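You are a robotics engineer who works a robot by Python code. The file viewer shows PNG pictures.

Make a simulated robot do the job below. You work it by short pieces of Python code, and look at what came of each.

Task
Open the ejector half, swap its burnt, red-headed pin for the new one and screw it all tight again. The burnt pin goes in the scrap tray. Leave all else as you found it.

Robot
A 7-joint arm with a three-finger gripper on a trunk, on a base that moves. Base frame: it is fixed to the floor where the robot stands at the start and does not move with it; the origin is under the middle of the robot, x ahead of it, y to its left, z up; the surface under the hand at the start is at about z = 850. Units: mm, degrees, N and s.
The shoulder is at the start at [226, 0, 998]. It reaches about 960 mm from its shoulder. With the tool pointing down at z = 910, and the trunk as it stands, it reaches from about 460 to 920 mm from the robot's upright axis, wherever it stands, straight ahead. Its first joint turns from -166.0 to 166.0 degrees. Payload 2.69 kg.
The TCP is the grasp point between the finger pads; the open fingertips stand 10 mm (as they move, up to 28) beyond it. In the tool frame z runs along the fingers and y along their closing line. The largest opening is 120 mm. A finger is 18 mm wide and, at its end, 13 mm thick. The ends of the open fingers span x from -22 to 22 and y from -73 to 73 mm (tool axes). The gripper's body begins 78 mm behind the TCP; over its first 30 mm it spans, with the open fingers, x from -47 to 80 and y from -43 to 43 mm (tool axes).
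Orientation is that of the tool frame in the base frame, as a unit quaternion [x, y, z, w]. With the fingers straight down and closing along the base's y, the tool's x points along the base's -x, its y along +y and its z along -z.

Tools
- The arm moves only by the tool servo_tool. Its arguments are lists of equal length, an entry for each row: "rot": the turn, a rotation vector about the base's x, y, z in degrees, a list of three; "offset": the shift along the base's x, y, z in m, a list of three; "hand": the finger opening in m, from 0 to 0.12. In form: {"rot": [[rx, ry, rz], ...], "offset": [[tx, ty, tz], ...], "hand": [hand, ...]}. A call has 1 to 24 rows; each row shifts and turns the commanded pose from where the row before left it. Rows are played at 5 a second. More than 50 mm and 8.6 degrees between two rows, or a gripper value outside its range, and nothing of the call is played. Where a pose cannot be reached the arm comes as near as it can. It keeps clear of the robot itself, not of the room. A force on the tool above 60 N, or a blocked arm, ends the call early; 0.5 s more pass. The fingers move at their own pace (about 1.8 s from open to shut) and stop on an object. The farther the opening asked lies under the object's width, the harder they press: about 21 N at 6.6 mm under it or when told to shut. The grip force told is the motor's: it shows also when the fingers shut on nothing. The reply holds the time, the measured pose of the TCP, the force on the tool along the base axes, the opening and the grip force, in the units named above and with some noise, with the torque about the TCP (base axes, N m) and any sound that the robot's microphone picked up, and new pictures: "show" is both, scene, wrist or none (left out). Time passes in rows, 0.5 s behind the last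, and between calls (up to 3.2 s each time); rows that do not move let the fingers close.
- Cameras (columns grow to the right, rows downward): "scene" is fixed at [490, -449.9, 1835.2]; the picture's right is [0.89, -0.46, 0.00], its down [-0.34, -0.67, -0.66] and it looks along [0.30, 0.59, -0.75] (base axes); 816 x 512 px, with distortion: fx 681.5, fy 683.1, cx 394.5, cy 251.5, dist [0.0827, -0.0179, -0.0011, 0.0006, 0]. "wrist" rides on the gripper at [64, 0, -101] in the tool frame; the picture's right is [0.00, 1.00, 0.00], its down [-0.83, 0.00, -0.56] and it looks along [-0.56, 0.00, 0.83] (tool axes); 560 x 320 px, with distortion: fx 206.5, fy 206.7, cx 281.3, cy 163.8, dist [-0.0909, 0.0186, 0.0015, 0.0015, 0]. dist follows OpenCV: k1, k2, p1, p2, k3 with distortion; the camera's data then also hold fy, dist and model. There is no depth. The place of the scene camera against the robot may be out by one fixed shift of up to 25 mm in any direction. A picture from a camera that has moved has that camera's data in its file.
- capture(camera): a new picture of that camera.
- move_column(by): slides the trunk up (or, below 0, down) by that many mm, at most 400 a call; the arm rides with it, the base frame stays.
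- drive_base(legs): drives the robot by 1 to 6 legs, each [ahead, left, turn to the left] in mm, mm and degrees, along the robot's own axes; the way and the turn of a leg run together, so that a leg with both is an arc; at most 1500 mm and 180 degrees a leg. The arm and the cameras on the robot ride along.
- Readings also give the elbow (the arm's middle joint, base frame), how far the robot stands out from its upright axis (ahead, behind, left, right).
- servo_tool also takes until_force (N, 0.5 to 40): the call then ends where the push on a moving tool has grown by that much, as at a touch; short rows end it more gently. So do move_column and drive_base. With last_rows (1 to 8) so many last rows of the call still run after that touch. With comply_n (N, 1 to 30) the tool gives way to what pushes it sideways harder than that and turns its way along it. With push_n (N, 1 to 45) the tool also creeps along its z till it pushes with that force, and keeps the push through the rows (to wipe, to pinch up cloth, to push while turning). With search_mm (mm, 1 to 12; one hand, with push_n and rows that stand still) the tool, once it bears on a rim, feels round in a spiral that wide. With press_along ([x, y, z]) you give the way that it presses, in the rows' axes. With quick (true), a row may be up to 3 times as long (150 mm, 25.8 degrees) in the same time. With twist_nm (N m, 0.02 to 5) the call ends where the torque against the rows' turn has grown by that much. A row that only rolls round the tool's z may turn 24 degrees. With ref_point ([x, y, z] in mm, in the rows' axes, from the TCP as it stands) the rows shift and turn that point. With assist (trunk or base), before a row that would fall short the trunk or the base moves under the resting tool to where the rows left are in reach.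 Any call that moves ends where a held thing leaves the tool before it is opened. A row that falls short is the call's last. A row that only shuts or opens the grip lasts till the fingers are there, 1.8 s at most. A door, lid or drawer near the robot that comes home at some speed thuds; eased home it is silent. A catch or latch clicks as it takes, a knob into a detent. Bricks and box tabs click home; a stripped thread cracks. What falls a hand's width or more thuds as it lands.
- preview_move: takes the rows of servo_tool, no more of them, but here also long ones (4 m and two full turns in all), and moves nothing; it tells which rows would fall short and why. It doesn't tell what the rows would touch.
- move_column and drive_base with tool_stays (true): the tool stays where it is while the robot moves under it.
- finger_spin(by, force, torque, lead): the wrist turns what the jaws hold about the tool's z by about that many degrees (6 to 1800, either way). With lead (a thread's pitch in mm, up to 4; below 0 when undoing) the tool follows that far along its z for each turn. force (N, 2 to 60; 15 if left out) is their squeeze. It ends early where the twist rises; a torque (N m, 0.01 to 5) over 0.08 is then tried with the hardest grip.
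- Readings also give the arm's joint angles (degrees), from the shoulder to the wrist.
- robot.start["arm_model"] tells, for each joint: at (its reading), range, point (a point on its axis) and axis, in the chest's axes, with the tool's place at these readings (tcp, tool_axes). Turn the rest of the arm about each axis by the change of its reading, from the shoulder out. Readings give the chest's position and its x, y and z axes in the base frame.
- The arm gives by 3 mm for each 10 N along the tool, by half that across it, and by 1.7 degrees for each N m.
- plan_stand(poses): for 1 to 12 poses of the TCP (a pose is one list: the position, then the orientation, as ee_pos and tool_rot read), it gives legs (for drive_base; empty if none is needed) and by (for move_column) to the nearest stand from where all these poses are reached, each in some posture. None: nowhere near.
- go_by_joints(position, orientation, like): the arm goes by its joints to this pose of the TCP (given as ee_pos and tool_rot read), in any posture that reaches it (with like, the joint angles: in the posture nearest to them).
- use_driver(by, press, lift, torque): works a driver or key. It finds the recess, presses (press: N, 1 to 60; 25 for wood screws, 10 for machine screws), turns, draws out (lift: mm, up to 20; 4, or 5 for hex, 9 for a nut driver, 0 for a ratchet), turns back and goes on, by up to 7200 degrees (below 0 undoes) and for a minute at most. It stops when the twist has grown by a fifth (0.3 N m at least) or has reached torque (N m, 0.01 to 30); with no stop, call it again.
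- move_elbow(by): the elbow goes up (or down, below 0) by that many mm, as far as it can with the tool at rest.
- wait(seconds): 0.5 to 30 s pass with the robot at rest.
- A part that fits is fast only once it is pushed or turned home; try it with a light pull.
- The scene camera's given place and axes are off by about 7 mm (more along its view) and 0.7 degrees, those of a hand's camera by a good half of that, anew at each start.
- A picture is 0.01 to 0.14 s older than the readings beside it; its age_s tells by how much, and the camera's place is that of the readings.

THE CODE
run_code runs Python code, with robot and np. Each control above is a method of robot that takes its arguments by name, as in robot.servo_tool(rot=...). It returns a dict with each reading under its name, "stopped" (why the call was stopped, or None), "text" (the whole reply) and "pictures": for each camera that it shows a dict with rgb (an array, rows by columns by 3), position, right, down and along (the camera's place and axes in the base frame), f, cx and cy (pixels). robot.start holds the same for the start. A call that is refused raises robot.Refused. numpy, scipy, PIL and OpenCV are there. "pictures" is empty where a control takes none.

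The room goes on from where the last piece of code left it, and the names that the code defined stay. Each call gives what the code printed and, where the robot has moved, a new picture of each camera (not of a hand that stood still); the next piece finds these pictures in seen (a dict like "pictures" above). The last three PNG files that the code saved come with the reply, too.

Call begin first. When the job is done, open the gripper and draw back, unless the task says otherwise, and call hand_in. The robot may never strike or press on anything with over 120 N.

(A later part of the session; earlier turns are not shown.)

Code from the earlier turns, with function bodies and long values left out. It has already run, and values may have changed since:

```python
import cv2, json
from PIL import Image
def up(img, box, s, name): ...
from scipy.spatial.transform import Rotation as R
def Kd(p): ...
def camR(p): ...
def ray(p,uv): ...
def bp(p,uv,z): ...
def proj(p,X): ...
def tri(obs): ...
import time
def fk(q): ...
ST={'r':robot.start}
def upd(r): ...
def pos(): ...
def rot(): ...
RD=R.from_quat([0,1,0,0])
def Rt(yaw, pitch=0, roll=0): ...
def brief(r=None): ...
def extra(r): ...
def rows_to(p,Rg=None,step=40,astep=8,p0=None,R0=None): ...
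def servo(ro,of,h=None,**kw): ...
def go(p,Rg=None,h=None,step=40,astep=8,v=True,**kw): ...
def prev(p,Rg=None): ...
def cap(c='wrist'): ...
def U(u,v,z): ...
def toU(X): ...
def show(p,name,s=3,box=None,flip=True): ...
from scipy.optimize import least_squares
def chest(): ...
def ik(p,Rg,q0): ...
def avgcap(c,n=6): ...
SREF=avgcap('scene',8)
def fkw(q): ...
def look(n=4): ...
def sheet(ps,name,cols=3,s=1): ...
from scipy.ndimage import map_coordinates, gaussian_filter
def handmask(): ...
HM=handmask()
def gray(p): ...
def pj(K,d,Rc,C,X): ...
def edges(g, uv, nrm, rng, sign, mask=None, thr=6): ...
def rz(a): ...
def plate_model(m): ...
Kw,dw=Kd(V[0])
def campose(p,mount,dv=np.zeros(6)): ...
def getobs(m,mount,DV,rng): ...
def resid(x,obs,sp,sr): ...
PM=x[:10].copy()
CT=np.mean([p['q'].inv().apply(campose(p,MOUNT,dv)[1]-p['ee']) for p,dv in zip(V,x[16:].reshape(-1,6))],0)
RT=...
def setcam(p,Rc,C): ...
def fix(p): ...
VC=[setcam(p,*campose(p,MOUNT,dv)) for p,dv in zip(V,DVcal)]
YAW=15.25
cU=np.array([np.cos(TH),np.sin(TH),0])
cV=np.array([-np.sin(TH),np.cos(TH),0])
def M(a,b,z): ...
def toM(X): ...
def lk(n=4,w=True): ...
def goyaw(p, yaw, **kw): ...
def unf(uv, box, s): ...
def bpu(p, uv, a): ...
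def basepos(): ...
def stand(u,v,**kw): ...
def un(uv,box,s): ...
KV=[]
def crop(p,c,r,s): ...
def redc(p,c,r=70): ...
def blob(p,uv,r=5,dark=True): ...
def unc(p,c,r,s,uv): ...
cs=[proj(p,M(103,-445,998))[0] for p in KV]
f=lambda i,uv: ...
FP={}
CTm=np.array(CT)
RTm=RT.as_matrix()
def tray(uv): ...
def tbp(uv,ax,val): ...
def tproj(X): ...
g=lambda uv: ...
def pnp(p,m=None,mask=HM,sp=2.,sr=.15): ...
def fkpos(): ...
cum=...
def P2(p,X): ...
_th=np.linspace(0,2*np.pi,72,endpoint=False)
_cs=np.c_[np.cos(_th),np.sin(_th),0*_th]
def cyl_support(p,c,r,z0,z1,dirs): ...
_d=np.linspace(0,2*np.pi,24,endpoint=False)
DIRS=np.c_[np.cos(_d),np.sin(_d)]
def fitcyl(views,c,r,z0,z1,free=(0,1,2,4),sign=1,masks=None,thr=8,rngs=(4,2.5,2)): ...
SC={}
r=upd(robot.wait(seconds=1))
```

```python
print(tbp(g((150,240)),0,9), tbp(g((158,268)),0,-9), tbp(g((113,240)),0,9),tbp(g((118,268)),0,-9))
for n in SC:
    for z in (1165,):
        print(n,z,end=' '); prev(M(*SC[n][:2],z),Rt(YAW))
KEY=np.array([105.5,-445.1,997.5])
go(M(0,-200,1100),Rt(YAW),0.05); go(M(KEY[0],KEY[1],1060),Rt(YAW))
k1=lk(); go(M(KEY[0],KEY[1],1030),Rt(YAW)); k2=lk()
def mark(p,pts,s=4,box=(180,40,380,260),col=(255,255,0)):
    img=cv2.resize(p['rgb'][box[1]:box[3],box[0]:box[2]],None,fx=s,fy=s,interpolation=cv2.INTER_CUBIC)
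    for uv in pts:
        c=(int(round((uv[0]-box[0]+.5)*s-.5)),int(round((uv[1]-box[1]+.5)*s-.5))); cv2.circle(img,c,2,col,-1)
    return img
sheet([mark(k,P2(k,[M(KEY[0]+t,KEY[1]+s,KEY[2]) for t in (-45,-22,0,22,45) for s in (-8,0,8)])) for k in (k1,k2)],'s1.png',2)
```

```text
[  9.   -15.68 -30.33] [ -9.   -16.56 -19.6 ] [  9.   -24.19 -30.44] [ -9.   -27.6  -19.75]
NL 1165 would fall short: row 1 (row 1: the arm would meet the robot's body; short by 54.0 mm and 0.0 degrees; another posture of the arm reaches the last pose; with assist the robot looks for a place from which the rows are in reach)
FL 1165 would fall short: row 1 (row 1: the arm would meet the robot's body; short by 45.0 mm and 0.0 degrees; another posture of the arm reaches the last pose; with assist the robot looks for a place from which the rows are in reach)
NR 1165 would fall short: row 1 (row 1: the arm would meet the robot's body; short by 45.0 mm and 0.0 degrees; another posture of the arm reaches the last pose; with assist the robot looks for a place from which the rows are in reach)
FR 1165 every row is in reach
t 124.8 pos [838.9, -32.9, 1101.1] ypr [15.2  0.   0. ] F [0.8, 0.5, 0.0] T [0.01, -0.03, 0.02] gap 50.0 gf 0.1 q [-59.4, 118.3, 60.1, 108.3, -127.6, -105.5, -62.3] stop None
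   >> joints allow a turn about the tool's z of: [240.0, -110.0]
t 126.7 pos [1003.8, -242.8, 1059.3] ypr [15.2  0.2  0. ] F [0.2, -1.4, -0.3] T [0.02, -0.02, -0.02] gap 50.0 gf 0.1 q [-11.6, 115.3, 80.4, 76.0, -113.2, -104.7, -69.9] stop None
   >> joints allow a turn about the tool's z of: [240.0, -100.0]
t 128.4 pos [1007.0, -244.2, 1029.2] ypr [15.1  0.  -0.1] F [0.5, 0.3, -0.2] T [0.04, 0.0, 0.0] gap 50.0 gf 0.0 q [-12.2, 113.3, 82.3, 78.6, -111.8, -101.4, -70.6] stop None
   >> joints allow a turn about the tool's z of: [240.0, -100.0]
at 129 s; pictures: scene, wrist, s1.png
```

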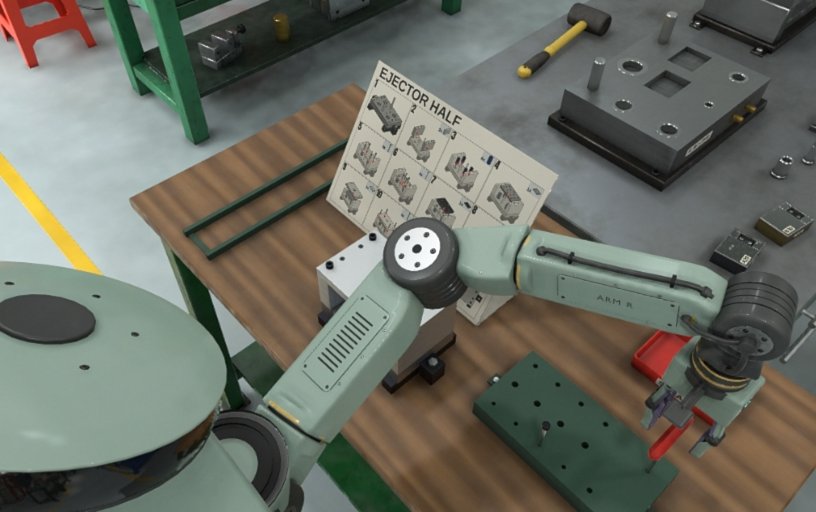

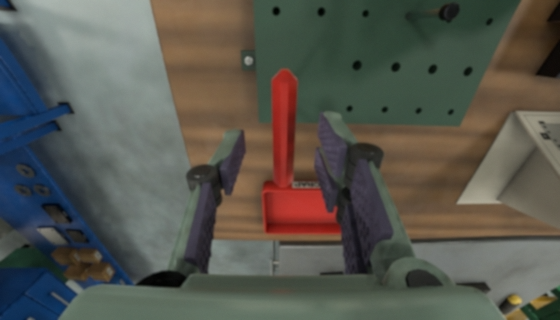

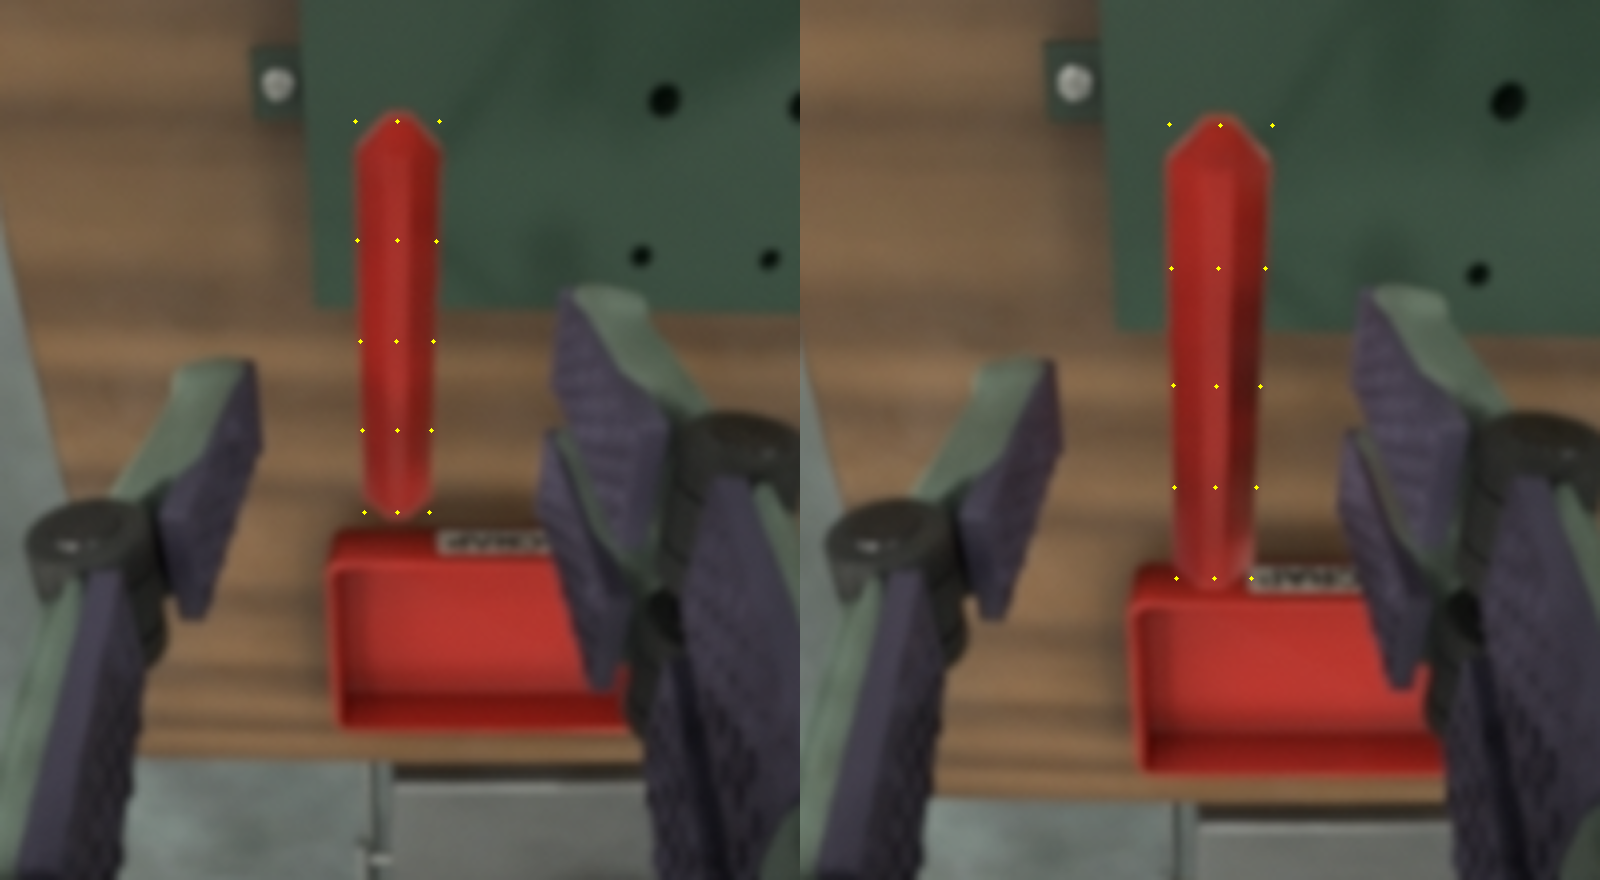

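```python
def est():
    return (pos()+fkpos())/2
def goto(p,Rg=None,h=None,tol=0.6,n=2,v=True,**kw):
    r=go(p,Rg,h,v=False,**kw)
    for i in range(n):
        if r['stopped']: break
        d=np.array(p)-est()
        if np.linalg.norm(d)<tol*1.7 or np.linalg.norm(d)>8: break
        rv=np.zeros(3) if Rg is None else (Rg*rot().inv()).as_rotvec(degrees=True)
        r=servo([rv*.8],[d*.8/1000])
    if v: st(); extra2(r)
    return r
def extra2(r):
    keys=('t:','ee_pos','tool_rot','force:','ft_torque','finger_gap','gripper_force','joint angles','elbow:','trunk travel','robot x','stands out','chest ','joints allow')
    s=[l for l in r['text'].split('\n') if not l.startswith(keys)]
    if s: print('   >>',' | '.join(s))
def st(tag=''):
    r=ST['r']; e=(rot()*RD.inv()).as_euler('ZYX',degrees=True); F=np.array(r['force']);T=np.array(r['ft_torque'])
    print(tag,'M',np.round(toM(est()),1),'ypr',np.round(e,1),'F',np.round(toU(F),1),'T',np.round(toU(T),2),'gap',r['finger_gap'],'gf',r['gripper_force'],'q',np.round(r['joint angles']).astype(int))
def grip(h):
    r=servo([[0,0,0]],[[0,0,0]],h); r=upd(robot.wait(seconds=.5)); st('grip'); extra2(r); return r
def wt(s=1):
    r=upd(robot.wait(seconds=s)); st('wait'); extra2(r); return np.array(r['force'])
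def mv(d,n=None,rv=(0,0,0),v=True,**kw):
    d=np.array(d,float); D=d[0]*cU+d[1]*cV+[0,0,d[2]]
    rv=np.array(rv,float); RVv=rv[0]*cU+rv[1]*cV+[0,0,rv[2]]
    n=n or int(max(1,np.ceil(np.linalg.norm(d)/20),np.ceil(np.linalg.norm(rv)/8)))
    r=servo([RVv/n]*n,[D/n/1000]*n,**kw)
    if v: st('mv'); extra2(r)
    return r
goto(M(KEY[0],KEY[1],995.5),Rt(YAW),0.034,step=12)
k3=lk(); Image.fromarray(mark(k3,list(P2(k3,[M(KEY[0]+t,KEY[1]+s,KEY[2]) for t in (-45,-22,0,22,45) for s in (-8,0,8)]))+list(tproj([[t,0,-2] for t in (-45,-22,0,22,45)])))).save('s1.png')
print(toM(k3['position']-k3['q'].apply(CT)))
```

```text
M [ 106.3 -444.7  995.7] ypr [15.1 -0.1 -0. ] F [-0.6  0.1 -1. ] T [-0.02 -0.03  0.  ] gap 33.9 gf 0.1 q [ -14  110   83   83 -110  -99  -72]
[ 106.09 -444.23  995.71]
at 131 s; pictures: scene, wrist, s1.png
```

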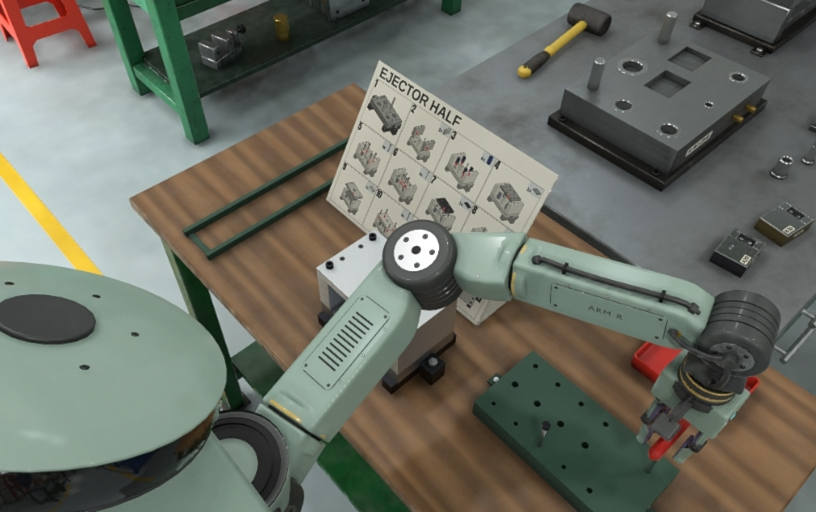

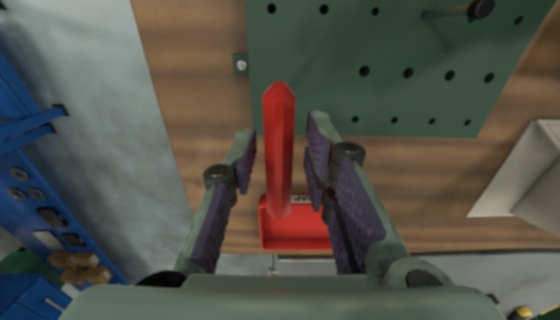

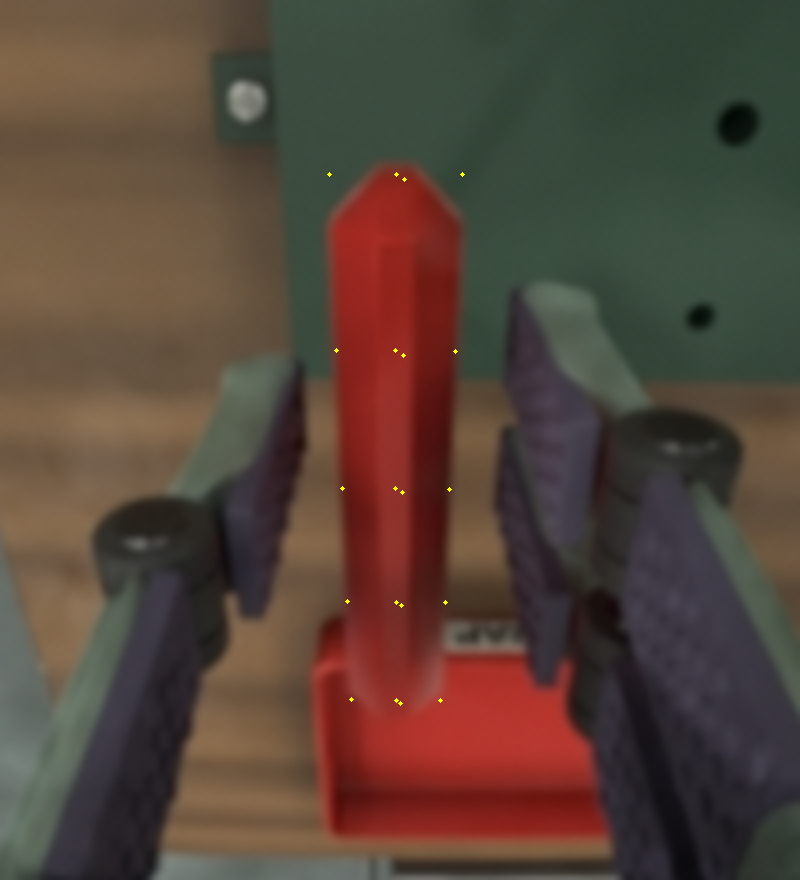

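```python
mv((-.6,-.8,0)); F0=wt()
grip(0.0); k4=lk(); KEYPICK=est(); KEYROT=rot()
mv((0,0,20),4); wt()
mv((0,0,40),4); wt(); k5=lk(); s5=avgcap('scene',4)
print(toM(KEYPICK))
sheet([crop(k4,(281,150),100,4),crop(k5,(281,150),100,4)],'s1.png',2)
Image.fromarray(crop(s5,(665,440),70,6)).save('s2.png')
```

```text
mv M [ 105.6 -445.3  997.2] ypr [15.1 -0.1  0.1] F [-0.1 -0.2 -0.1] T [0.   0.   0.02] gap 33.9 gf 0.0 q [ -14  112   84   82 -111  -98  -72]
wait M [ 105.5 -445.4  997. ] ypr [15.1 -0.1 -0. ] F [-0.1  0.5  0.4] T [0.02 0.01 0.01] gap 33.9 gf 0.0 q [ -14  112   84   82 -111  -98  -72]
   >> mean force: [-0.07, -0.02, -0.13]
grip M [ 105.6 -445.2  996.7] ypr [15.6  0.   0. ] F [-1.1  0.6 -0.1] T [0.02 0.05 0.03] gap 15.6 gf 20.5 q [ -14  112   84   82 -111  -98  -72]
   >> mean force: [0.0, -0.2, 0.23]
mv M [ 104.8 -446.  1014.9] ypr [15.6  0.   0. ] F [1.2 0.4 0.6] T [ 0.03 -0.04  0.04] gap 15.6 gf 20.9 q [ -13  113   83   81 -112 -100  -72]
wait M [ 105.  -445.7 1015.1] ypr [15.6  0.   0. ] F [0.  0.9 0. ] T [-0.    0.02  0.01] gap 15.6 gf 21.0 q [ -13  113   83   80 -112 -100  -72]
   >> mean force: [0.18, 0.19, -0.6]
mv M [ 105.9 -446.3 1055.7] ypr [15.6  0.   0. ] F [-0.6 -0.3  0.2] T [ 0.   -0.03 -0.01] gap 15.6 gf 21.1 q [ -11  115   81   76 -113 -104  -70]
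wait M [ 105.9 -446.  1055.1] ypr [15.6  0.   0. ] F [ 0.7  0.3 -0.5] T [ 0.01 -0.02 -0.01] gap 15.6 gf 21.5 q [ -11  115   81   76 -113 -104  -70]
   >> mean force: [0.14, -0.09, -0.51]
[ 105.58 -445.22  996.66]
at 140 s; pictures: scene, wrist, s1.png, s2.png
```

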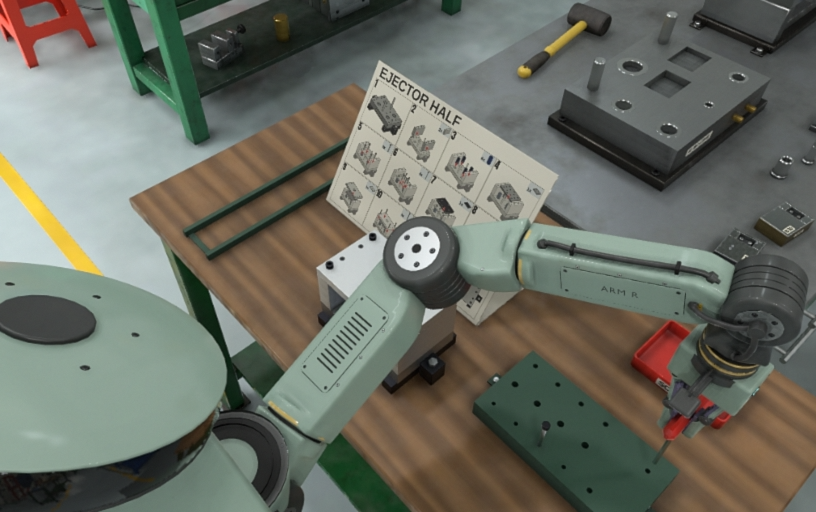

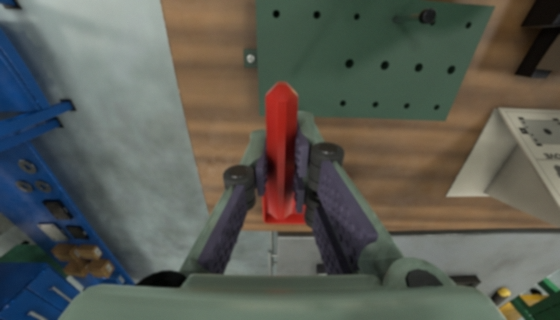

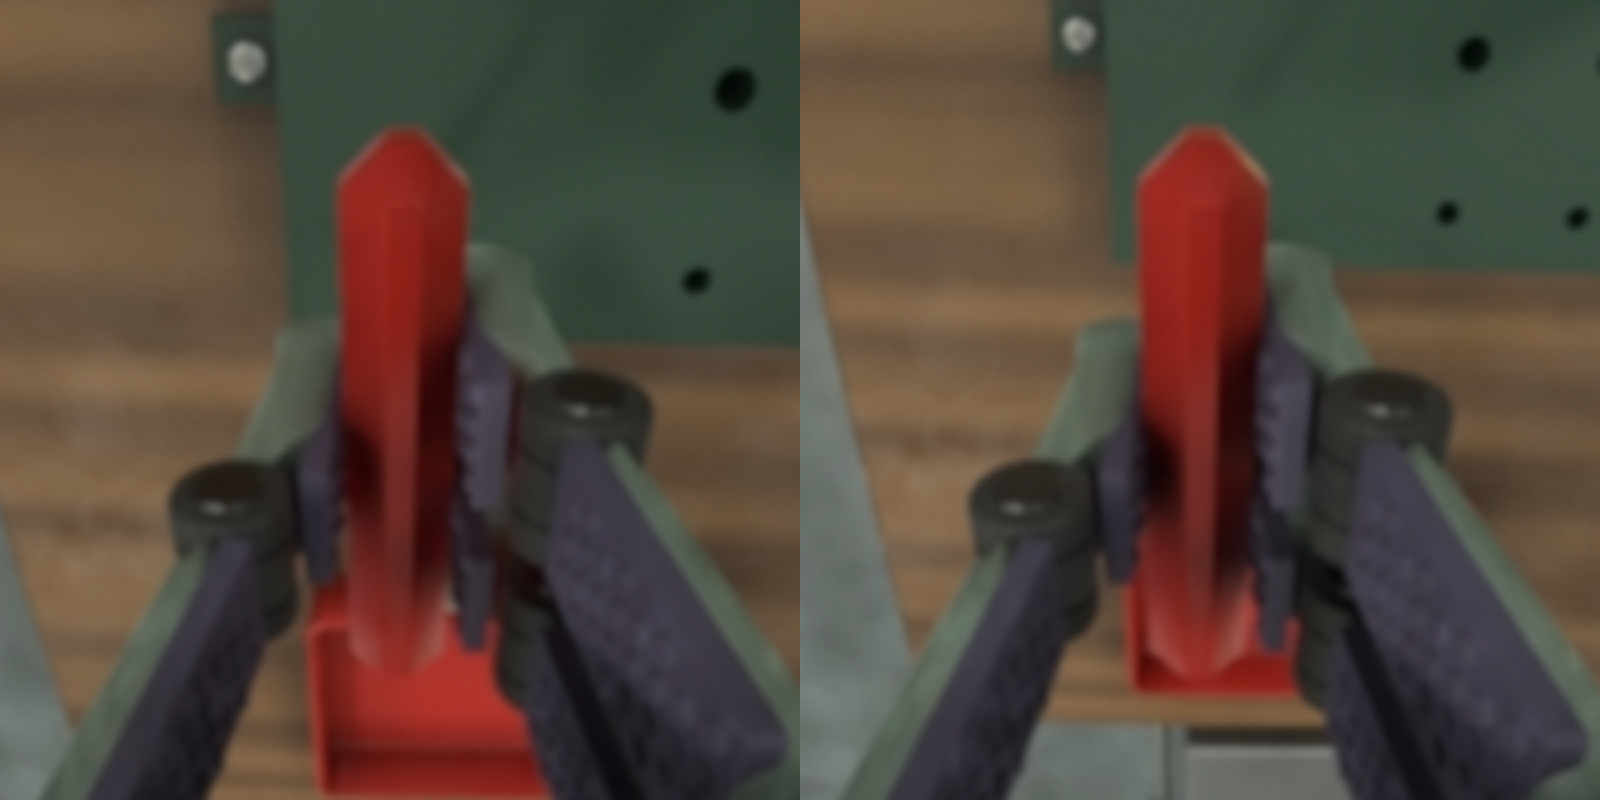

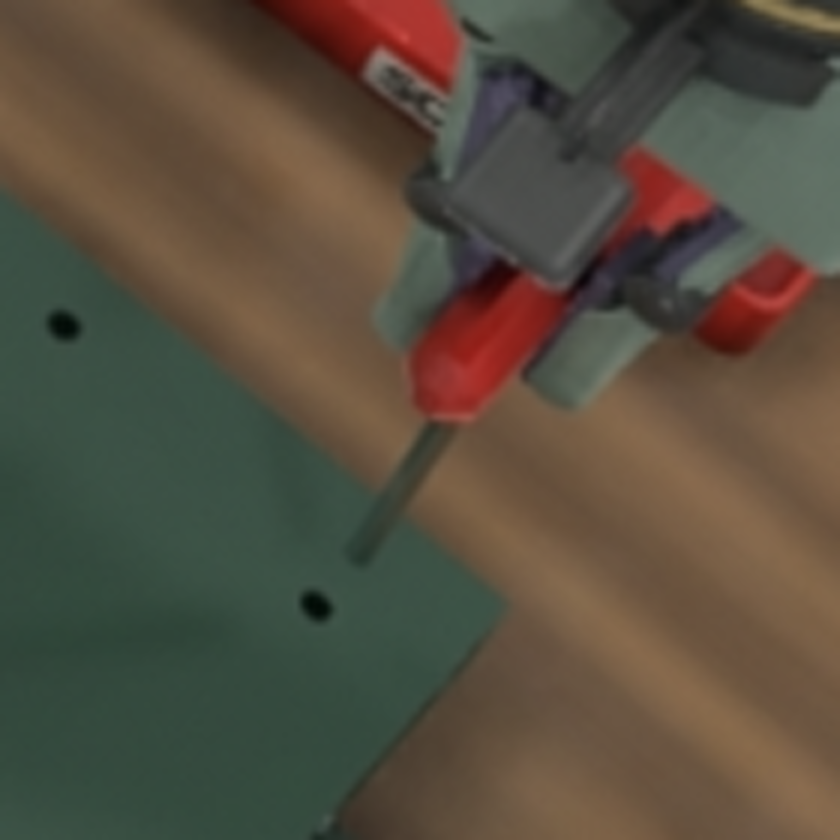

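```python
Ks,ds=Kd(SREF)
RZ=886.5
RH2={}
for row,a in (('n',19.75),('m',70.0),('f',120.2)):
    for k in range(1,7):
        if row!='n' and k>4: continue
        RH2[row+str(k)]=np.array([a,-227.5-45.08*(k-1),RZ])
pts=[];uvs=[]
for n,X in list(RH2.items())+[('d',np.array([su*20.1,sv*85.1,991.45])) for su in (-1,1) for sv in (-1,1)]+[('s',np.array([su*46.35,sv*85.1,995.4])) for su in (-1,1) for sv in (-1,1)]:
    uv=P2(SREF,M(*X))[0]
    if n in('n3','n6'): continue
    b=blob(SREF,uv,7); b=blob(SREF,b,6 if n!='d' else 4) if b is not None else None
    if b is None: print('no',n,uv); continue
    pts.append(M(*X));uvs.append(b); print(n,b-uv)
pts=np.array(pts);uvs=np.array(uvs)
s=least_squares(lambda d:np.r_[((pj(Ks,ds,*campose(SREF,np.zeros(6),d),pts)-uvs)/.2).ravel(),d[:3]/15,d[3:]/.7],np.zeros(6),loss='soft_l1')
print(s.x,(s.fun[:-6]*.2).reshape(-1,2).T)
SDV=s.x
def sfix(p): return setcam(p,*campose(p,np.zeros(6),SDV))
def slk(n=6): return sfix(avgcap('scene',n))
SR=sfix(SREF)
s5=sfix(s5)
kb=blob(s5,unc(s5,(665,440),70,6,(316,605)),5); print('keyhole',toM(bp(s5,kb,RZ)))
mv((-25,0,0)); r=mv((0,0,-35),24,until_force=2.5); wt()
print('len',est()[2]-RZ)
mv((0,0,15))
```

```text
n1 [ 0.49 -1.83]
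n2 [ 0.18 -1.63]
n4 [-0.45 -1.53]
n5 [-0.8 -1.4]
m1 [ 0.47 -1.56]
m2 [ 0.2  -1.33]
m3 [-0.11 -1.23]
m4 [-0.4  -1.06]
f1 [ 0.44 -1.28]
f2 [ 0.17 -1.11]
f3 [-0.08 -0.99]
f4 [-0.34 -0.84]
d [ 1.01 -2.04]
d [ 2.15 -2.29]
d [ 0.99 -1.83]
d [ 1.94 -2.18]
s [ 1.11 -2.12]
s [ 2.21 -2.38]
s [ 0.94 -1.51]
s [ 1.97 -2.01]
[ 0.62 -2.79  3.36 -0.21  0.    0.47] [[-0.23 -0.18 -0.11 -0.07 -0.08 -0.06 -0.01  0.01  0.08  0.12  0.12  0.13  0.12 -0.19  0.2   0.04  0.   -0.25  0.29  0.04]
 [ 0.09 -0.02  0.04 -0.01  0.1  -0.04 -0.05 -0.13  0.06 -0.   -0.03 -0.06  0.05  0.01  0.04  0.08 -0.01 -0.01 -0.15  0.02]]
keyhole [ 104.68 -445.14  886.5 ]
mv M [  80.  -444.9 1056.3] ypr [15.7  0.   0. ] F [-0.3  0.1 -0.9] T [-0.02 -0.01 -0.01] gap 15.6 gf 21.1 q [ -14  116   79   82 -115 -103  -74]
mv M [  80.9 -445.6 1026.3] ypr [15.6  0.   0. ] F [0.6 0.  0.5] T [ 0.02 -0.01 -0.01] gap 15.2 gf 21.1 q [ -14  113   80   85 -113 -101  -75]
   >> stopped in row 21: the force on the tool changed by as much as was asked; the commanded pose now lies on the row's line, as far along as the tool got
wait M [  80.9 -445.7 1026.2] ypr [15.6  0.   0. ] F [ 0.1 -0.8  0.4] T [-0.01 -0.01 -0.01] gap 15.2 gf 20.6 q [ -14  113   80   85 -113 -101  -75]
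   >> mean force: [0.1, 0.14, -0.27]
len 139.72643097360742
mv M [  81.5 -445.  1041.4] ypr [15.6  0.1 -0.1] F [ 0.4  0.6 -0.9] T [ 0.01 -0.01  0.01] gap 15.2 gf 20.8 q [ -14  114   79   83 -113 -102  -75]
at 147 s; pictures: scene, wrist
```

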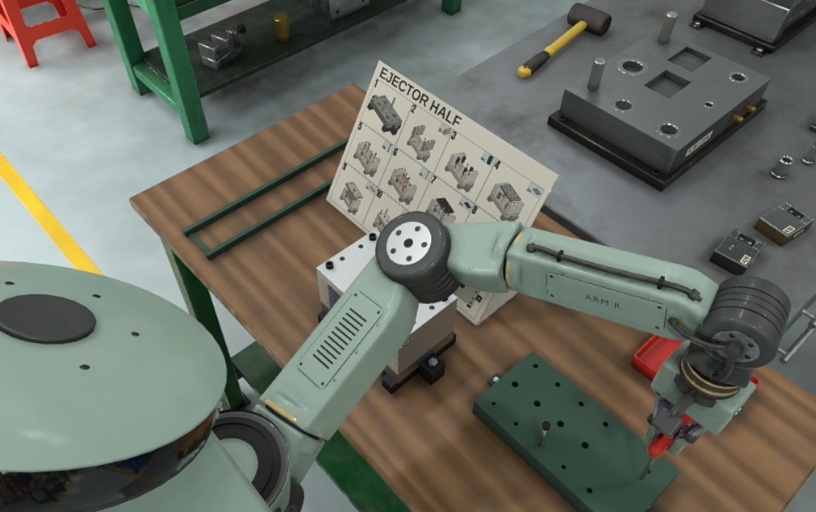

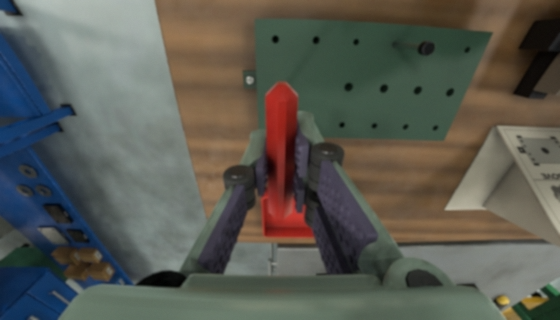

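```python
KL=139.3
go(M(60,-400,1155),Rt(YAW),v=False); st(); extra2(ST['r'])
stand(120,-10)
for n in SC:
    print(n,end=' '); prev(M(*SC[n][:2],1160),Rt(YAW))
TV=[]
for yaw in (YAW,YAW-60,YAW-120,YAW-180):
    r=goto(M(10,-40,1140),Rt(yaw)); extra(r); wt(.5); s_=slk(); w_=lk(w=False); TV.append((s_,w_,est(),rot()))
sheet([crop(s_,P2(s_,X+Rr.apply([0,0,KL-25]))[0],40,6) for s_,w_,X,Rr in TV],'s1.png',2)
```

```text
M [  59.3 -399.8 1156.7] ypr [15.1 -0.4  0.2] F [-1.2 -0.2 -0.2] T [-0.02 -0.    0.01] gap 15.2 gf 21.4 q [ -18  123   71   77 -120 -113  -71]
t 150.5 pos [813.2, -40.8, 1156.4] ypr [14.9 -0.4  0.2] F [0.5, -0.8, -1.3] T [-0.01, -0.03, -0.01] gap 15.2 gf 20.3 q [-18.1, 122.5, 71.2, 77.2, -119.7, -112.6, -70.9] stop None
base (array([119.91, -11.44]), 14.8) tcp M [ -27.14 -200.59 1156.4 ]
NL every row is in reach
FL every row is in reach
NR every row is in reach
FR every row is in reach
 M [   9.8  -40.1 1139.3] ypr [15.4 -0.2 -0. ] F [ 0.5  0.3 -0.9] T [-0.03 -0.02  0.02] gap 15.2 gf 21.0 q [ -39  116   65   84 -116 -115  -58]
   >> joints allow a turn about the tool's z of: [230.0, -120.0]
wait M [   9.8  -40.2 1139.3] ypr [15.4 -0.2 -0. ] F [ 0.1  0.2 -0.7] T [ 0.01  0.01 -0.01] gap 15.2 gf 21.2 q [ -39  116   65   84 -116 -115  -58]
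   >> mean force: [-0.04, 0.22, -0.38]
 M [  10.6  -39.9 1139.9] ypr [-44.8   0.1  -0.3] F [-0.4 -0.1 -0.5] T [0.01 0.02 0.  ] gap 15.2 gf 21.1 q [ -39  117   65   84 -117 -115    3]
   >> joints allow a turn about the tool's z of: [170.0, -180.0]
wait M [  10.4  -40.4 1140. ] ypr [-44.8   0.1  -0.3] F [ 1.3  0.3 -0.9] T [-0.04 -0.02 -0.02] gap 15.2 gf 21.1 q [ -39  117   65   84 -117 -115    3]
   >> mean force: [-0.04, -0.02, -0.62]
 M [   9.6  -40.  1140.1] ypr [-104.6    0.     0. ] F [ 0.1  0.9 -0.1] T [ 0.01 -0.    0.01] gap 15.2 gf 20.4 q [ -39  116   65   84 -116 -115   62]
   >> joints allow a turn about the tool's z of: [110.0, -240.0]
wait M [   9.4  -40.2 1140.3] ypr [-104.6    0.2   -0. ] F [ 0.2  0.3 -1.4] T [-0.01  0.    0.01] gap 15.2 gf 20.7 q [ -39  116   65   84 -116 -115   62]
   >> mean force: [-0.26, 0.13, -0.31]
 M [   9.8  -40.4 1140.4] ypr [-164.9   -0.1    0.2] F [-0.8 -0.4 -1. ] T [-0.01 -0.02  0.  ] gap 15.2 gf 21.0 q [ -39  116   65   84 -116 -115  123]
   >> joints allow a turn about the tool's z of: [50.0, -300.0]
wait M [  10.1  -40.3 1139.8] ypr [-164.7   -0.1    0.2] F [ 0.1  0.2 -0.8] T [-0.01 -0.01 -0.01] gap 15.2 gf 20.5 q [ -39  116   65   84 -116 -115  123]
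   >> mean force: [0.16, -0.4, -0.51]
at 162 s; pictures: scene, wrist, s1.png
```

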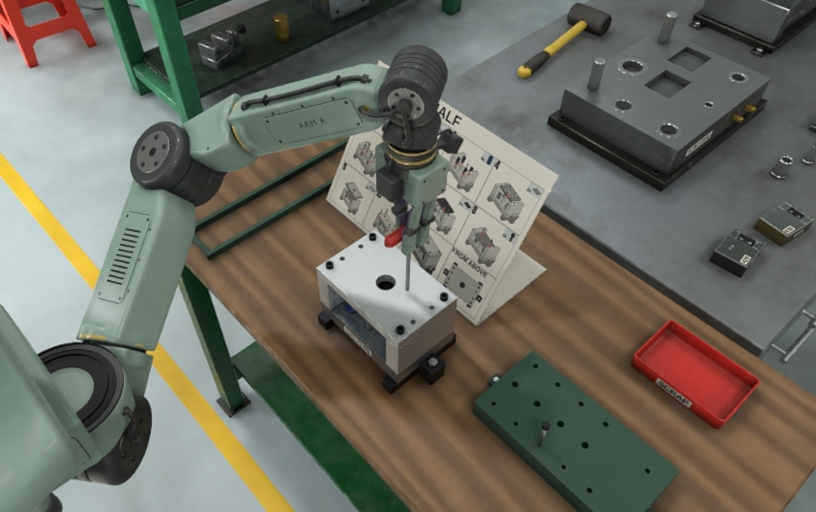

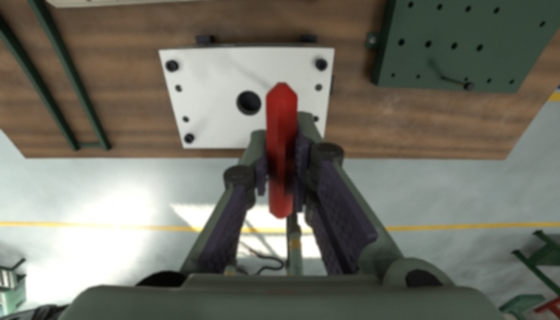

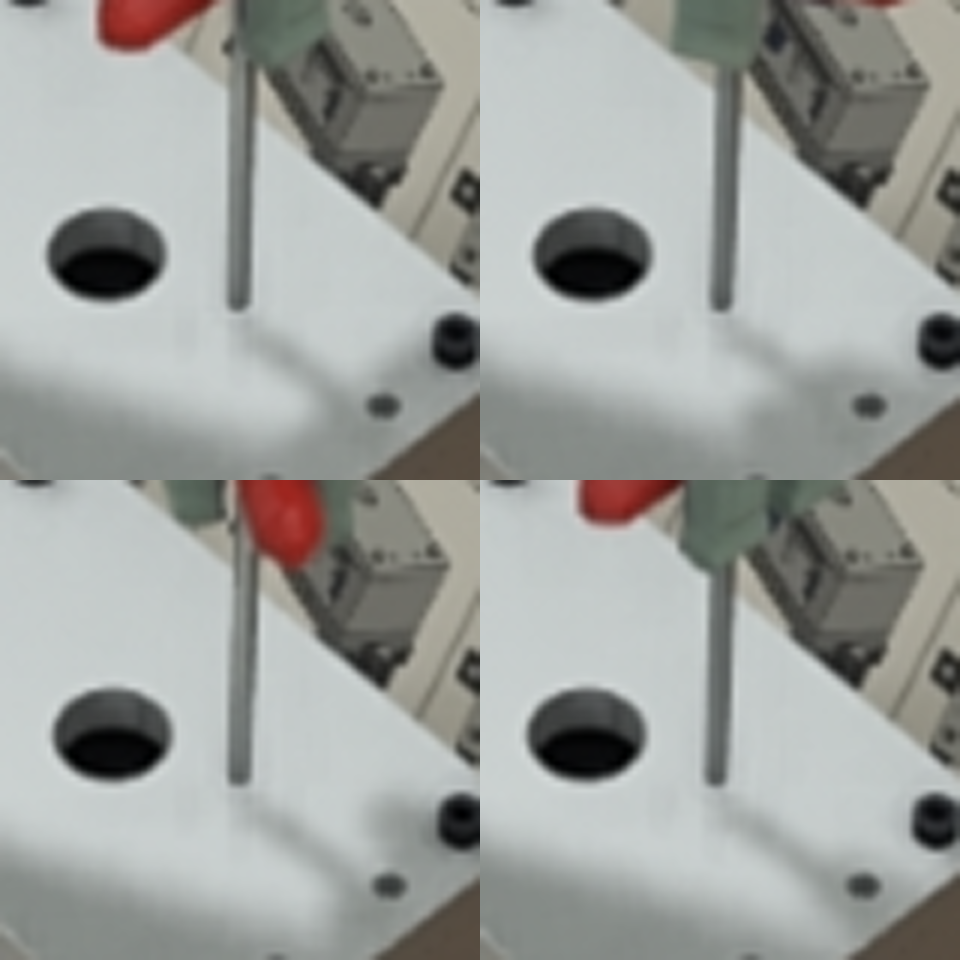

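```python
def shaftfit(s_,X,Rr,L=None,t0=4,t1=40):
    L=L or KL
    gg=gray(s_); out=[]
    for t in np.linspace(t0,t1,13):
        P=X+Rr.apply([0,0,L-t]); uv=P2(s_,P)[0]; d=P2(s_,P+Rr.apply([0,0,1]))[0]-uv; d/=np.linalg.norm(d); n=np.array([d[1],-d[0]])
        ss=np.arange(-7,7.01,.25); prof=map_coordinates(gg,[uv[1]+ss*n[1],uv[0]+ss*n[0]],order=3)
        gr=np.gradient(gaussian_filter(prof,1)); 
        def cen(w):
            i=np.argmax(w); lo,hi=max(i-5,0),i+6; ww=np.clip(w[lo:hi]-.3*w[i],0,None); return (ss[lo:hi]*ww).sum()/ww.sum()
        a,b=cen(-gr),cen(gr)
        out.append((t,(a+b)/2,b-a))
    out=np.array(out); ok=np.abs(out[:,2]-np.median(out[:,2]))<.7
    c=np.polyfit(out[ok,0],out[ok,1],1)
    P=X+Rr.apply([0,0,L]); uv=P2(s_,P)[0]
    J=np.array([(P2(s_,P+Rr.apply(e))[0]-uv)@n for e in ([1,0,0],[0,1,0])])
    # end along the axis
    ss=np.arange(-6,6.01,.25); o=uv+n*c[1]; prof=map_coordinates(gg,[o[1]+ss*d[1],o[0]+ss*d[0]],order=3); e=ss[np.argmax(np.gradient(gaussian_filter(prof,2)))]
    return np.polyval(c,12),J,np.median(out[:,2]),e
HMK=np.ones((320,560),bool); _m=np.ones((320,560),np.uint8)
cv2.fillPoly(_m,[np.array([(260,78),(302,78),(304,106),(320,108),(328,138),(348,144),(350,175),(400,255),(440,260),(520,320),(50,320),(80,280),(185,268),(220,195),(218,165),(240,160),(246,126),(260,124)])],0); HMK=_m.astype(bool)
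A=[];b=[]
for s_,w_,X,Rr in TV:
    _,Xv,Rv=pnp(w_,mask=HMK,sp=1.,sr=.1)
    o,J,w,e=shaftfit(s_,Xv,Rv); print(toM(Xv),toM(X),o,J,w,e); A.append(np.r_[J,1]); b.append(o)
sol=np.linalg.lstsq(np.array(A),np.array(b),rcond=None); print(sol[0],np.array(A)@sol[0]-b)
```

```text
[   9.76  -39.88 1140.25] [   9.78  -40.2  1139.32] 0.13759969644748177 [-0.46 -0.45] 4.0437959552243194 1.75
[  10.73  -39.67 1140.18] [  10.41  -40.44 1139.95] -0.13806857082082816 [-0.62  0.17] 4.027820530457116 1.75
[   9.85  -39.3  1140.52] [   9.39  -40.2  1140.26] -0.2321444014202193 [-0.16  0.62] 4.061095206930657 1.5
[  10.29  -39.44 1140.33] [  10.12  -40.27 1139.84] 0.013174189192454874 [0.46 0.45] 3.9717799344350357 1.0
[ 0.25 -0.41  0.08] [ 0.01 -0.01  0.01 -0.01]
at 162 s; pictures: none, as the robot has not moved
```

```python
TIP=np.array([.25,-.4,KL])
SCR={'NL':(-46.33,85.15),'FL':(46.35,85.15),'NR':(-46.33,-85.1),'FR':(46.35,-85.15)}
def vispose(mask=None,m=None):
    w_=lk(3); _,Xv,Rv=pnp(w_,m=m,mask=HMK if mask is None else mask,sp=1.,sr=.1); return w_,Xv,Rv
def over(ab,ztip,yaw=YAW-60,vis=True):
    Rg=Rt(yaw); tgt=M(ab[0],ab[1],ztip)
    goyaw(tgt-Rg.apply(TIP),yaw,v=False)
    for i in range(3):
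        if vis: w_,Xv,Rv=vispose()
        else: upd(robot.wait(seconds=.5)); Xv,Rv=est(),rot()
        d=tgt-(Xv+Rv.apply(TIP)); rv=(Rg*Rv.inv()).as_rotvec(degrees=True)
        if np.linalg.norm(d[:2])<.8 and abs(d[2])<1.5 and np.linalg.norm(rv[:2])<.4: break
        if i<2: servo([rv],[(tgt-Rg.apply(TIP)-Xv)/1000])
    st('over'); print('  tip err',np.round(-toU(d),1)); extra2(ST['r'])
goto(M(10,-40,1152),Rt(YAW-150))
over(SCR['NR'],1005.5)
s_=slk(3); Image.fromarray(crop(s_,P2(s_,M(*SCR['NR'],1005))[0],30,10)).save('s1.png')
r=upd(robot.use_driver(by=-720,press=10,lift=5)); st(); print(r['text'])
```

```text
M [   9.6  -40.  1152.9] ypr [-134.8   -0.1    0.1] F [ 0.  -0.2 -1.1] T [-0.02  0.01  0.03] gap 15.2 gf 21.2 q [ -40  121   68   82 -121 -113   96]
over M [ -45.4  -84.7 1143.1] ypr [-44.9  -0.   -0.1] F [-0.4  0.2 -0.5] T [-0.   -0.01 -0.04] gap 15.2 gf 21.1 q [ -41  122   65   92 -125 -110   -6]
  tip err [-0.3  0.1 -0.5]
   >> mean force: [0.07, 0.02, -0.69]
 M [ -44.3  -84.9 1139.2] ypr [-0.6 -0.1 -0.2] F [ 0.2  0.1 -0.5] T [-0.05  0.02  0.  ] gap 15.2 gf 21.0 q [ -42  124   67   93 -127 -106  -48]
t: 230.7
ee_pos: [765.8, 66.5, 1139.5]
tool_rot: [0.005, 1.0, -0.002, 0.001]
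force: [0.2, 0.2, -0.5]
ft_torque: [-0.05, 0.01, 0.0]
finger_gap: 15.2
gripper_force: 21.0
joint angles: [-42.5, 124.4, 67.4, 93.2, -127.4, -106.2, -48.2]
elbow: [519.8, 307.0, 1245.7]
trunk travel left (down, up): [-613.0, 1.0]
robot x, y, heading: [118.4, 20.7, 14.8]
stands out: [688.0, 306.0, 306.0, 306.0]
chest position: [240.0, 52.5, 1036.5]
chest axes: [[0.9672, 0.254, 0.0001], [-0.254, 0.9672, 0.0], [-0.0001, 0.0, 1.0]]
turned: -719.0
at 231 s; pictures: scene, wrist, s1.png
```

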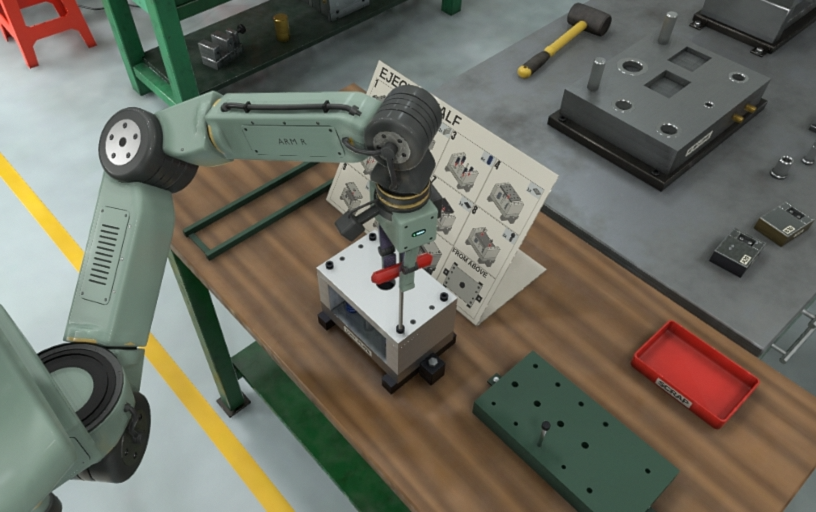

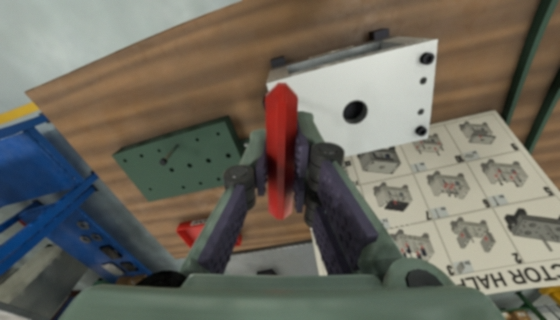

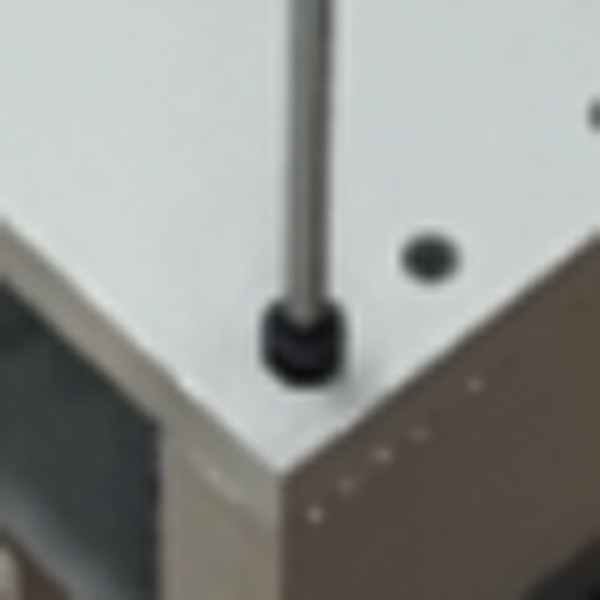

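```python
mv((0,0,12),3); wt(.5)
goto(M(0,-40,1152),Rt(YAW))
def headz(views,ab,z0=1000,masks=None,h=8,r=6.05):
    best=None
    for zt in np.arange(z0-3,z0+3.1,3):
        z=zt
        for rng in (3,2,2):
            obs=[]
            for k,p in enumerate(views):
                s,uv=cyl_support(p,ab,r,z-h,z,DIRS); E,ok=edges(gray(p),uv,DIRS,rng,1,None if masks is None else masks[k],8)
                up=P2(p,M(*ab,z+1))[0]-P2(p,M(*ab,z))[0]; up/=np.linalg.norm(up); ok&=(DIRS@up>-.2)
                obs.append((p,DIRS[ok],np.sum(E*DIRS,1)[ok]))
            s=least_squares(lambda y:np.concatenate([cyl_support(p,ab,r,y[0]-h,y[0],D)[0]-s for p,D,s in obs])/.3,[z],loss='soft_l1'); z=s.x[0]
        sc_=np.sum(np.abs(s.fun)<1.5)
        if best is None or sc_>best[1]: best=(z,sc_,len(s.fun))
    return best
s_=slk(); w_,Xv,Rv=vispose(); wc,_,_=pnp(w_,mask=HMK,sp=1,sr=.1)
for n in SCR: print(n,headz([SR],SCR[n],r=5.8),headz([s_],SCR[n],r=5.8),headz([wc],SCR[n],masks=[HMK]))
sheet([crop(p,(400,327),20,10) for p in (SR,s_)]+[crop(wc,P2(wc,M(*SCR[n],998))[0],20,10) for n in ('NR','NL')],'s1.png',2)
```

```text
mv M [ -45.6  -84.3 1150.5] ypr [-0.6 -0.5 -0.5] F [ 0.6  0.3 -0.2] T [0.01 0.03 0.02] gap 15.2 gf 21.1 q [ -40  122   64   92 -125 -111  -50]
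wait M [ -45.5  -84.5 1150.4] ypr [-0.6 -0.5 -0.5] F [-0.2  0.7 -0.2] T [ 0.01  0.02 -0.01] gap 15.2 gf 21.1 q [ -40  122   64   92 -125 -111  -50]
   >> mean force: [-0.72, 0.51, -0.58]
 M [   1.6  -39.1 1151. ] ypr [15.1  0.  -0.1] F [-1.5  0.7 -1. ] T [-0.02 -0.    0.03] gap 15.2 gf 20.8 q [ -42  122   69   84 -123 -111  -55]
NL (np.float64(998.9643883546039), np.int64(14), 14) (np.float64(999.0282968127618), np.int64(14), 14) (np.float64(997.8250152779613), np.int64(10), 13)
FL (np.float64(999.0882251530222), np.int64(13), 13) (np.float64(999.0375513313097), np.int64(13), 13) (np.float64(997.8487882998544), np.int64(12), 13)
NR (np.float64(999.8857741857843), np.int64(13), 13) (np.float64(1002.7011540678234), np.int64(13), 13) (np.float64(1000.3120251678987), np.int64(9), 14)
FR (np.float64(999.6605407388803), np.int64(13), 14) (np.float64(999.6387575468731), np.int64(13), 14) (np.float64(997.4978271199136), np.int64(6), 7)
at 235 s; pictures: scene, wrist, s1.png
```

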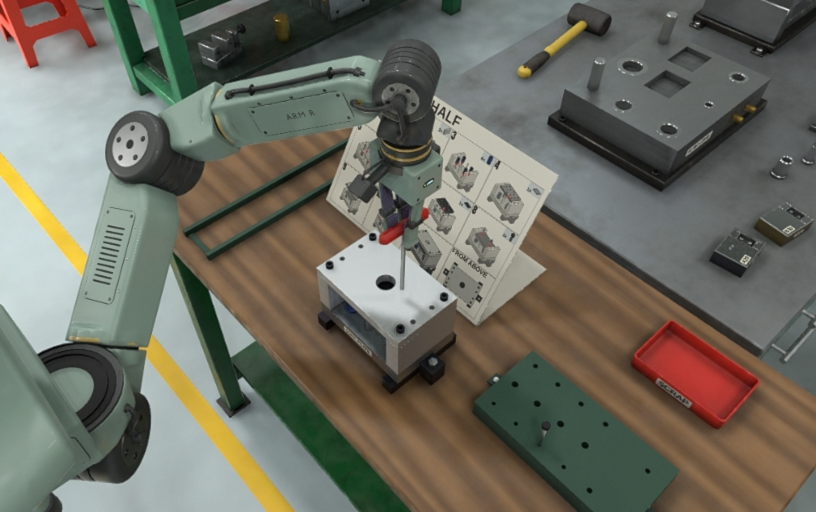

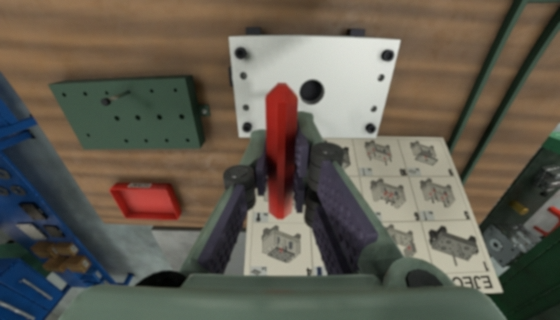

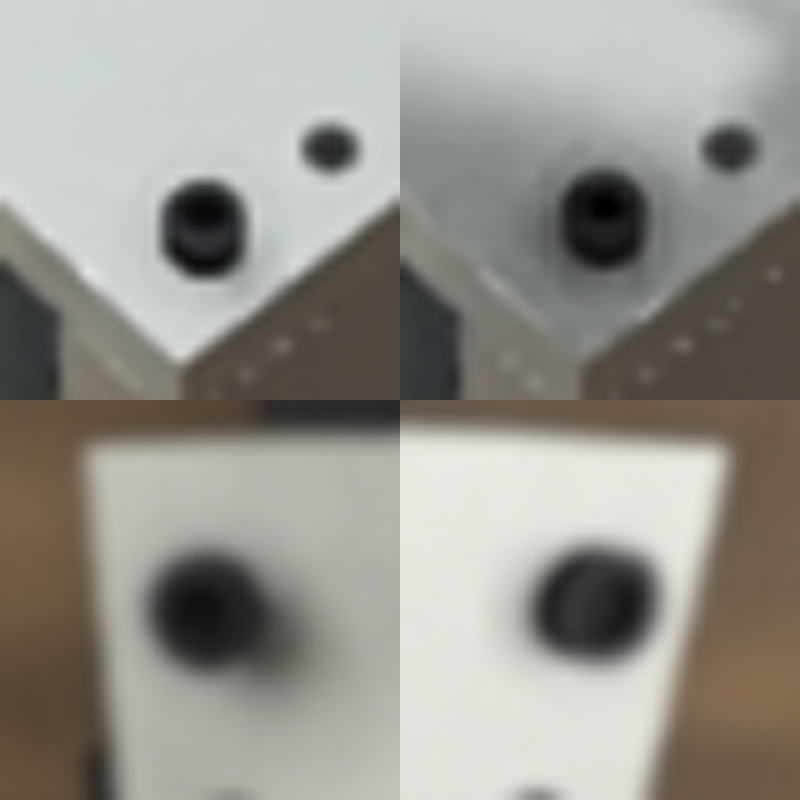

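```python
HZ0={n:headz([SR],SCR[n],r=5.8)[0] for n in SCR}
RISE={'NR':2.6,'NL':0,'FL':0,'FR':0}; TURN={'NR':-719,'NL':0,'FL':0,'FR':0}
def yawnow():
    y=(rot()*RD.inv()).as_euler('ZYX',degrees=True)[0]; return y-360 if y>90 else y
def drive(n,by,**kw):
    t0=time.time(); ts=ST['r']['t']
    over(SCR[n],999.4+RISE[n]+5)
    r=upd(robot.use_driver(by=by,press=kw.pop('press',10),lift=5,**kw)); st('drv'); extra2(r); print('  stopped:',r['stopped'])
    TURN[n]+=r.get('turned',0); zin=est()[2]-KL
    mv((0,0,10),3,v=False)
    if est()[2]-KL<1016: mv((0,0,1016-(est()[2]-KL)),v=False)
    a,b=SCR[n]; mv((-np.sign(a)*0,-np.sign(b)*25,0),v=False); upd(robot.wait(seconds=.5))
    s_=slk(4); z=headz([s_],SCR[n],z0=HZ0[n]+RISE[n]-r.get('turned',0)/360*1.25*.8,r=5.8); RISE[n]=z[0]-HZ0[n]
    print(n,'turn',TURN[n],'rise',round(RISE[n],2),z[1:],'tip in',round(zin,1),'wall',round(time.time()-t0),'sim',round(ST['r']['t']-ts))
    return s_
ss=[drive('NR',-1440) for i in range(2)]
sheet([crop(p,(400,327),20,10) for p in ss],'s1.png',2)
```

```text
over M [ -44.8  -85.4 1145.6] ypr [-44.9   0.4  -0. ] F [ 0.6 -0.1 -0.9] T [-0.01 -0.02  0.02] gap 15.2 gf 21.1 q [ -37  116   60   92 -120 -116  -10]
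  tip err [0.2 0.2 0.1]
   >> mean force: [0.03, -0.26, -0.69]
drv M [ -45.8  -83.5 1145.1] ypr [90.  -1.1  0. ] F [-0.2 -0.8 -0.9] T [ 0.01 -0.01 -0.02] gap 15.2 gf 21.3 q [ -41  125   67   92 -127 -108 -139]
   >> turned: -774.0
  stopped: None
NR turn -1493.0 rise 5.21 (np.int64(13), 13) tip in 1005.8 wall 52 sim 66
over M [ -45.9  -84.9 1146.6] ypr [-45.    0.1  -0. ] F [-0.7 -0.2 -0.2] T [-0.02 -0.06  0.  ] gap 15.2 gf 20.9 q [ -37  117   61   92 -121 -115   -9]
  tip err [-0.6  0.1 -0.4]
   >> mean force: [-0.35, 0.28, -0.6]
drv M [ -45.3  -84.6 1148.4] ypr [76.2 -1.5 -0.6] F [ 0.4  0.2 -1.2] T [-0.03 -0.02 -0.01] gap 15.2 gf 20.7 q [ -41  124   66   92 -126 -109 -126]
   >> turned: -676.0
  stopped: None
NR turn -2169.0 rise 4.29 (np.int64(13), 13) tip in 1009.1 wall 56 sim 63
at 364 s; pictures: scene, wrist, s1.png
```

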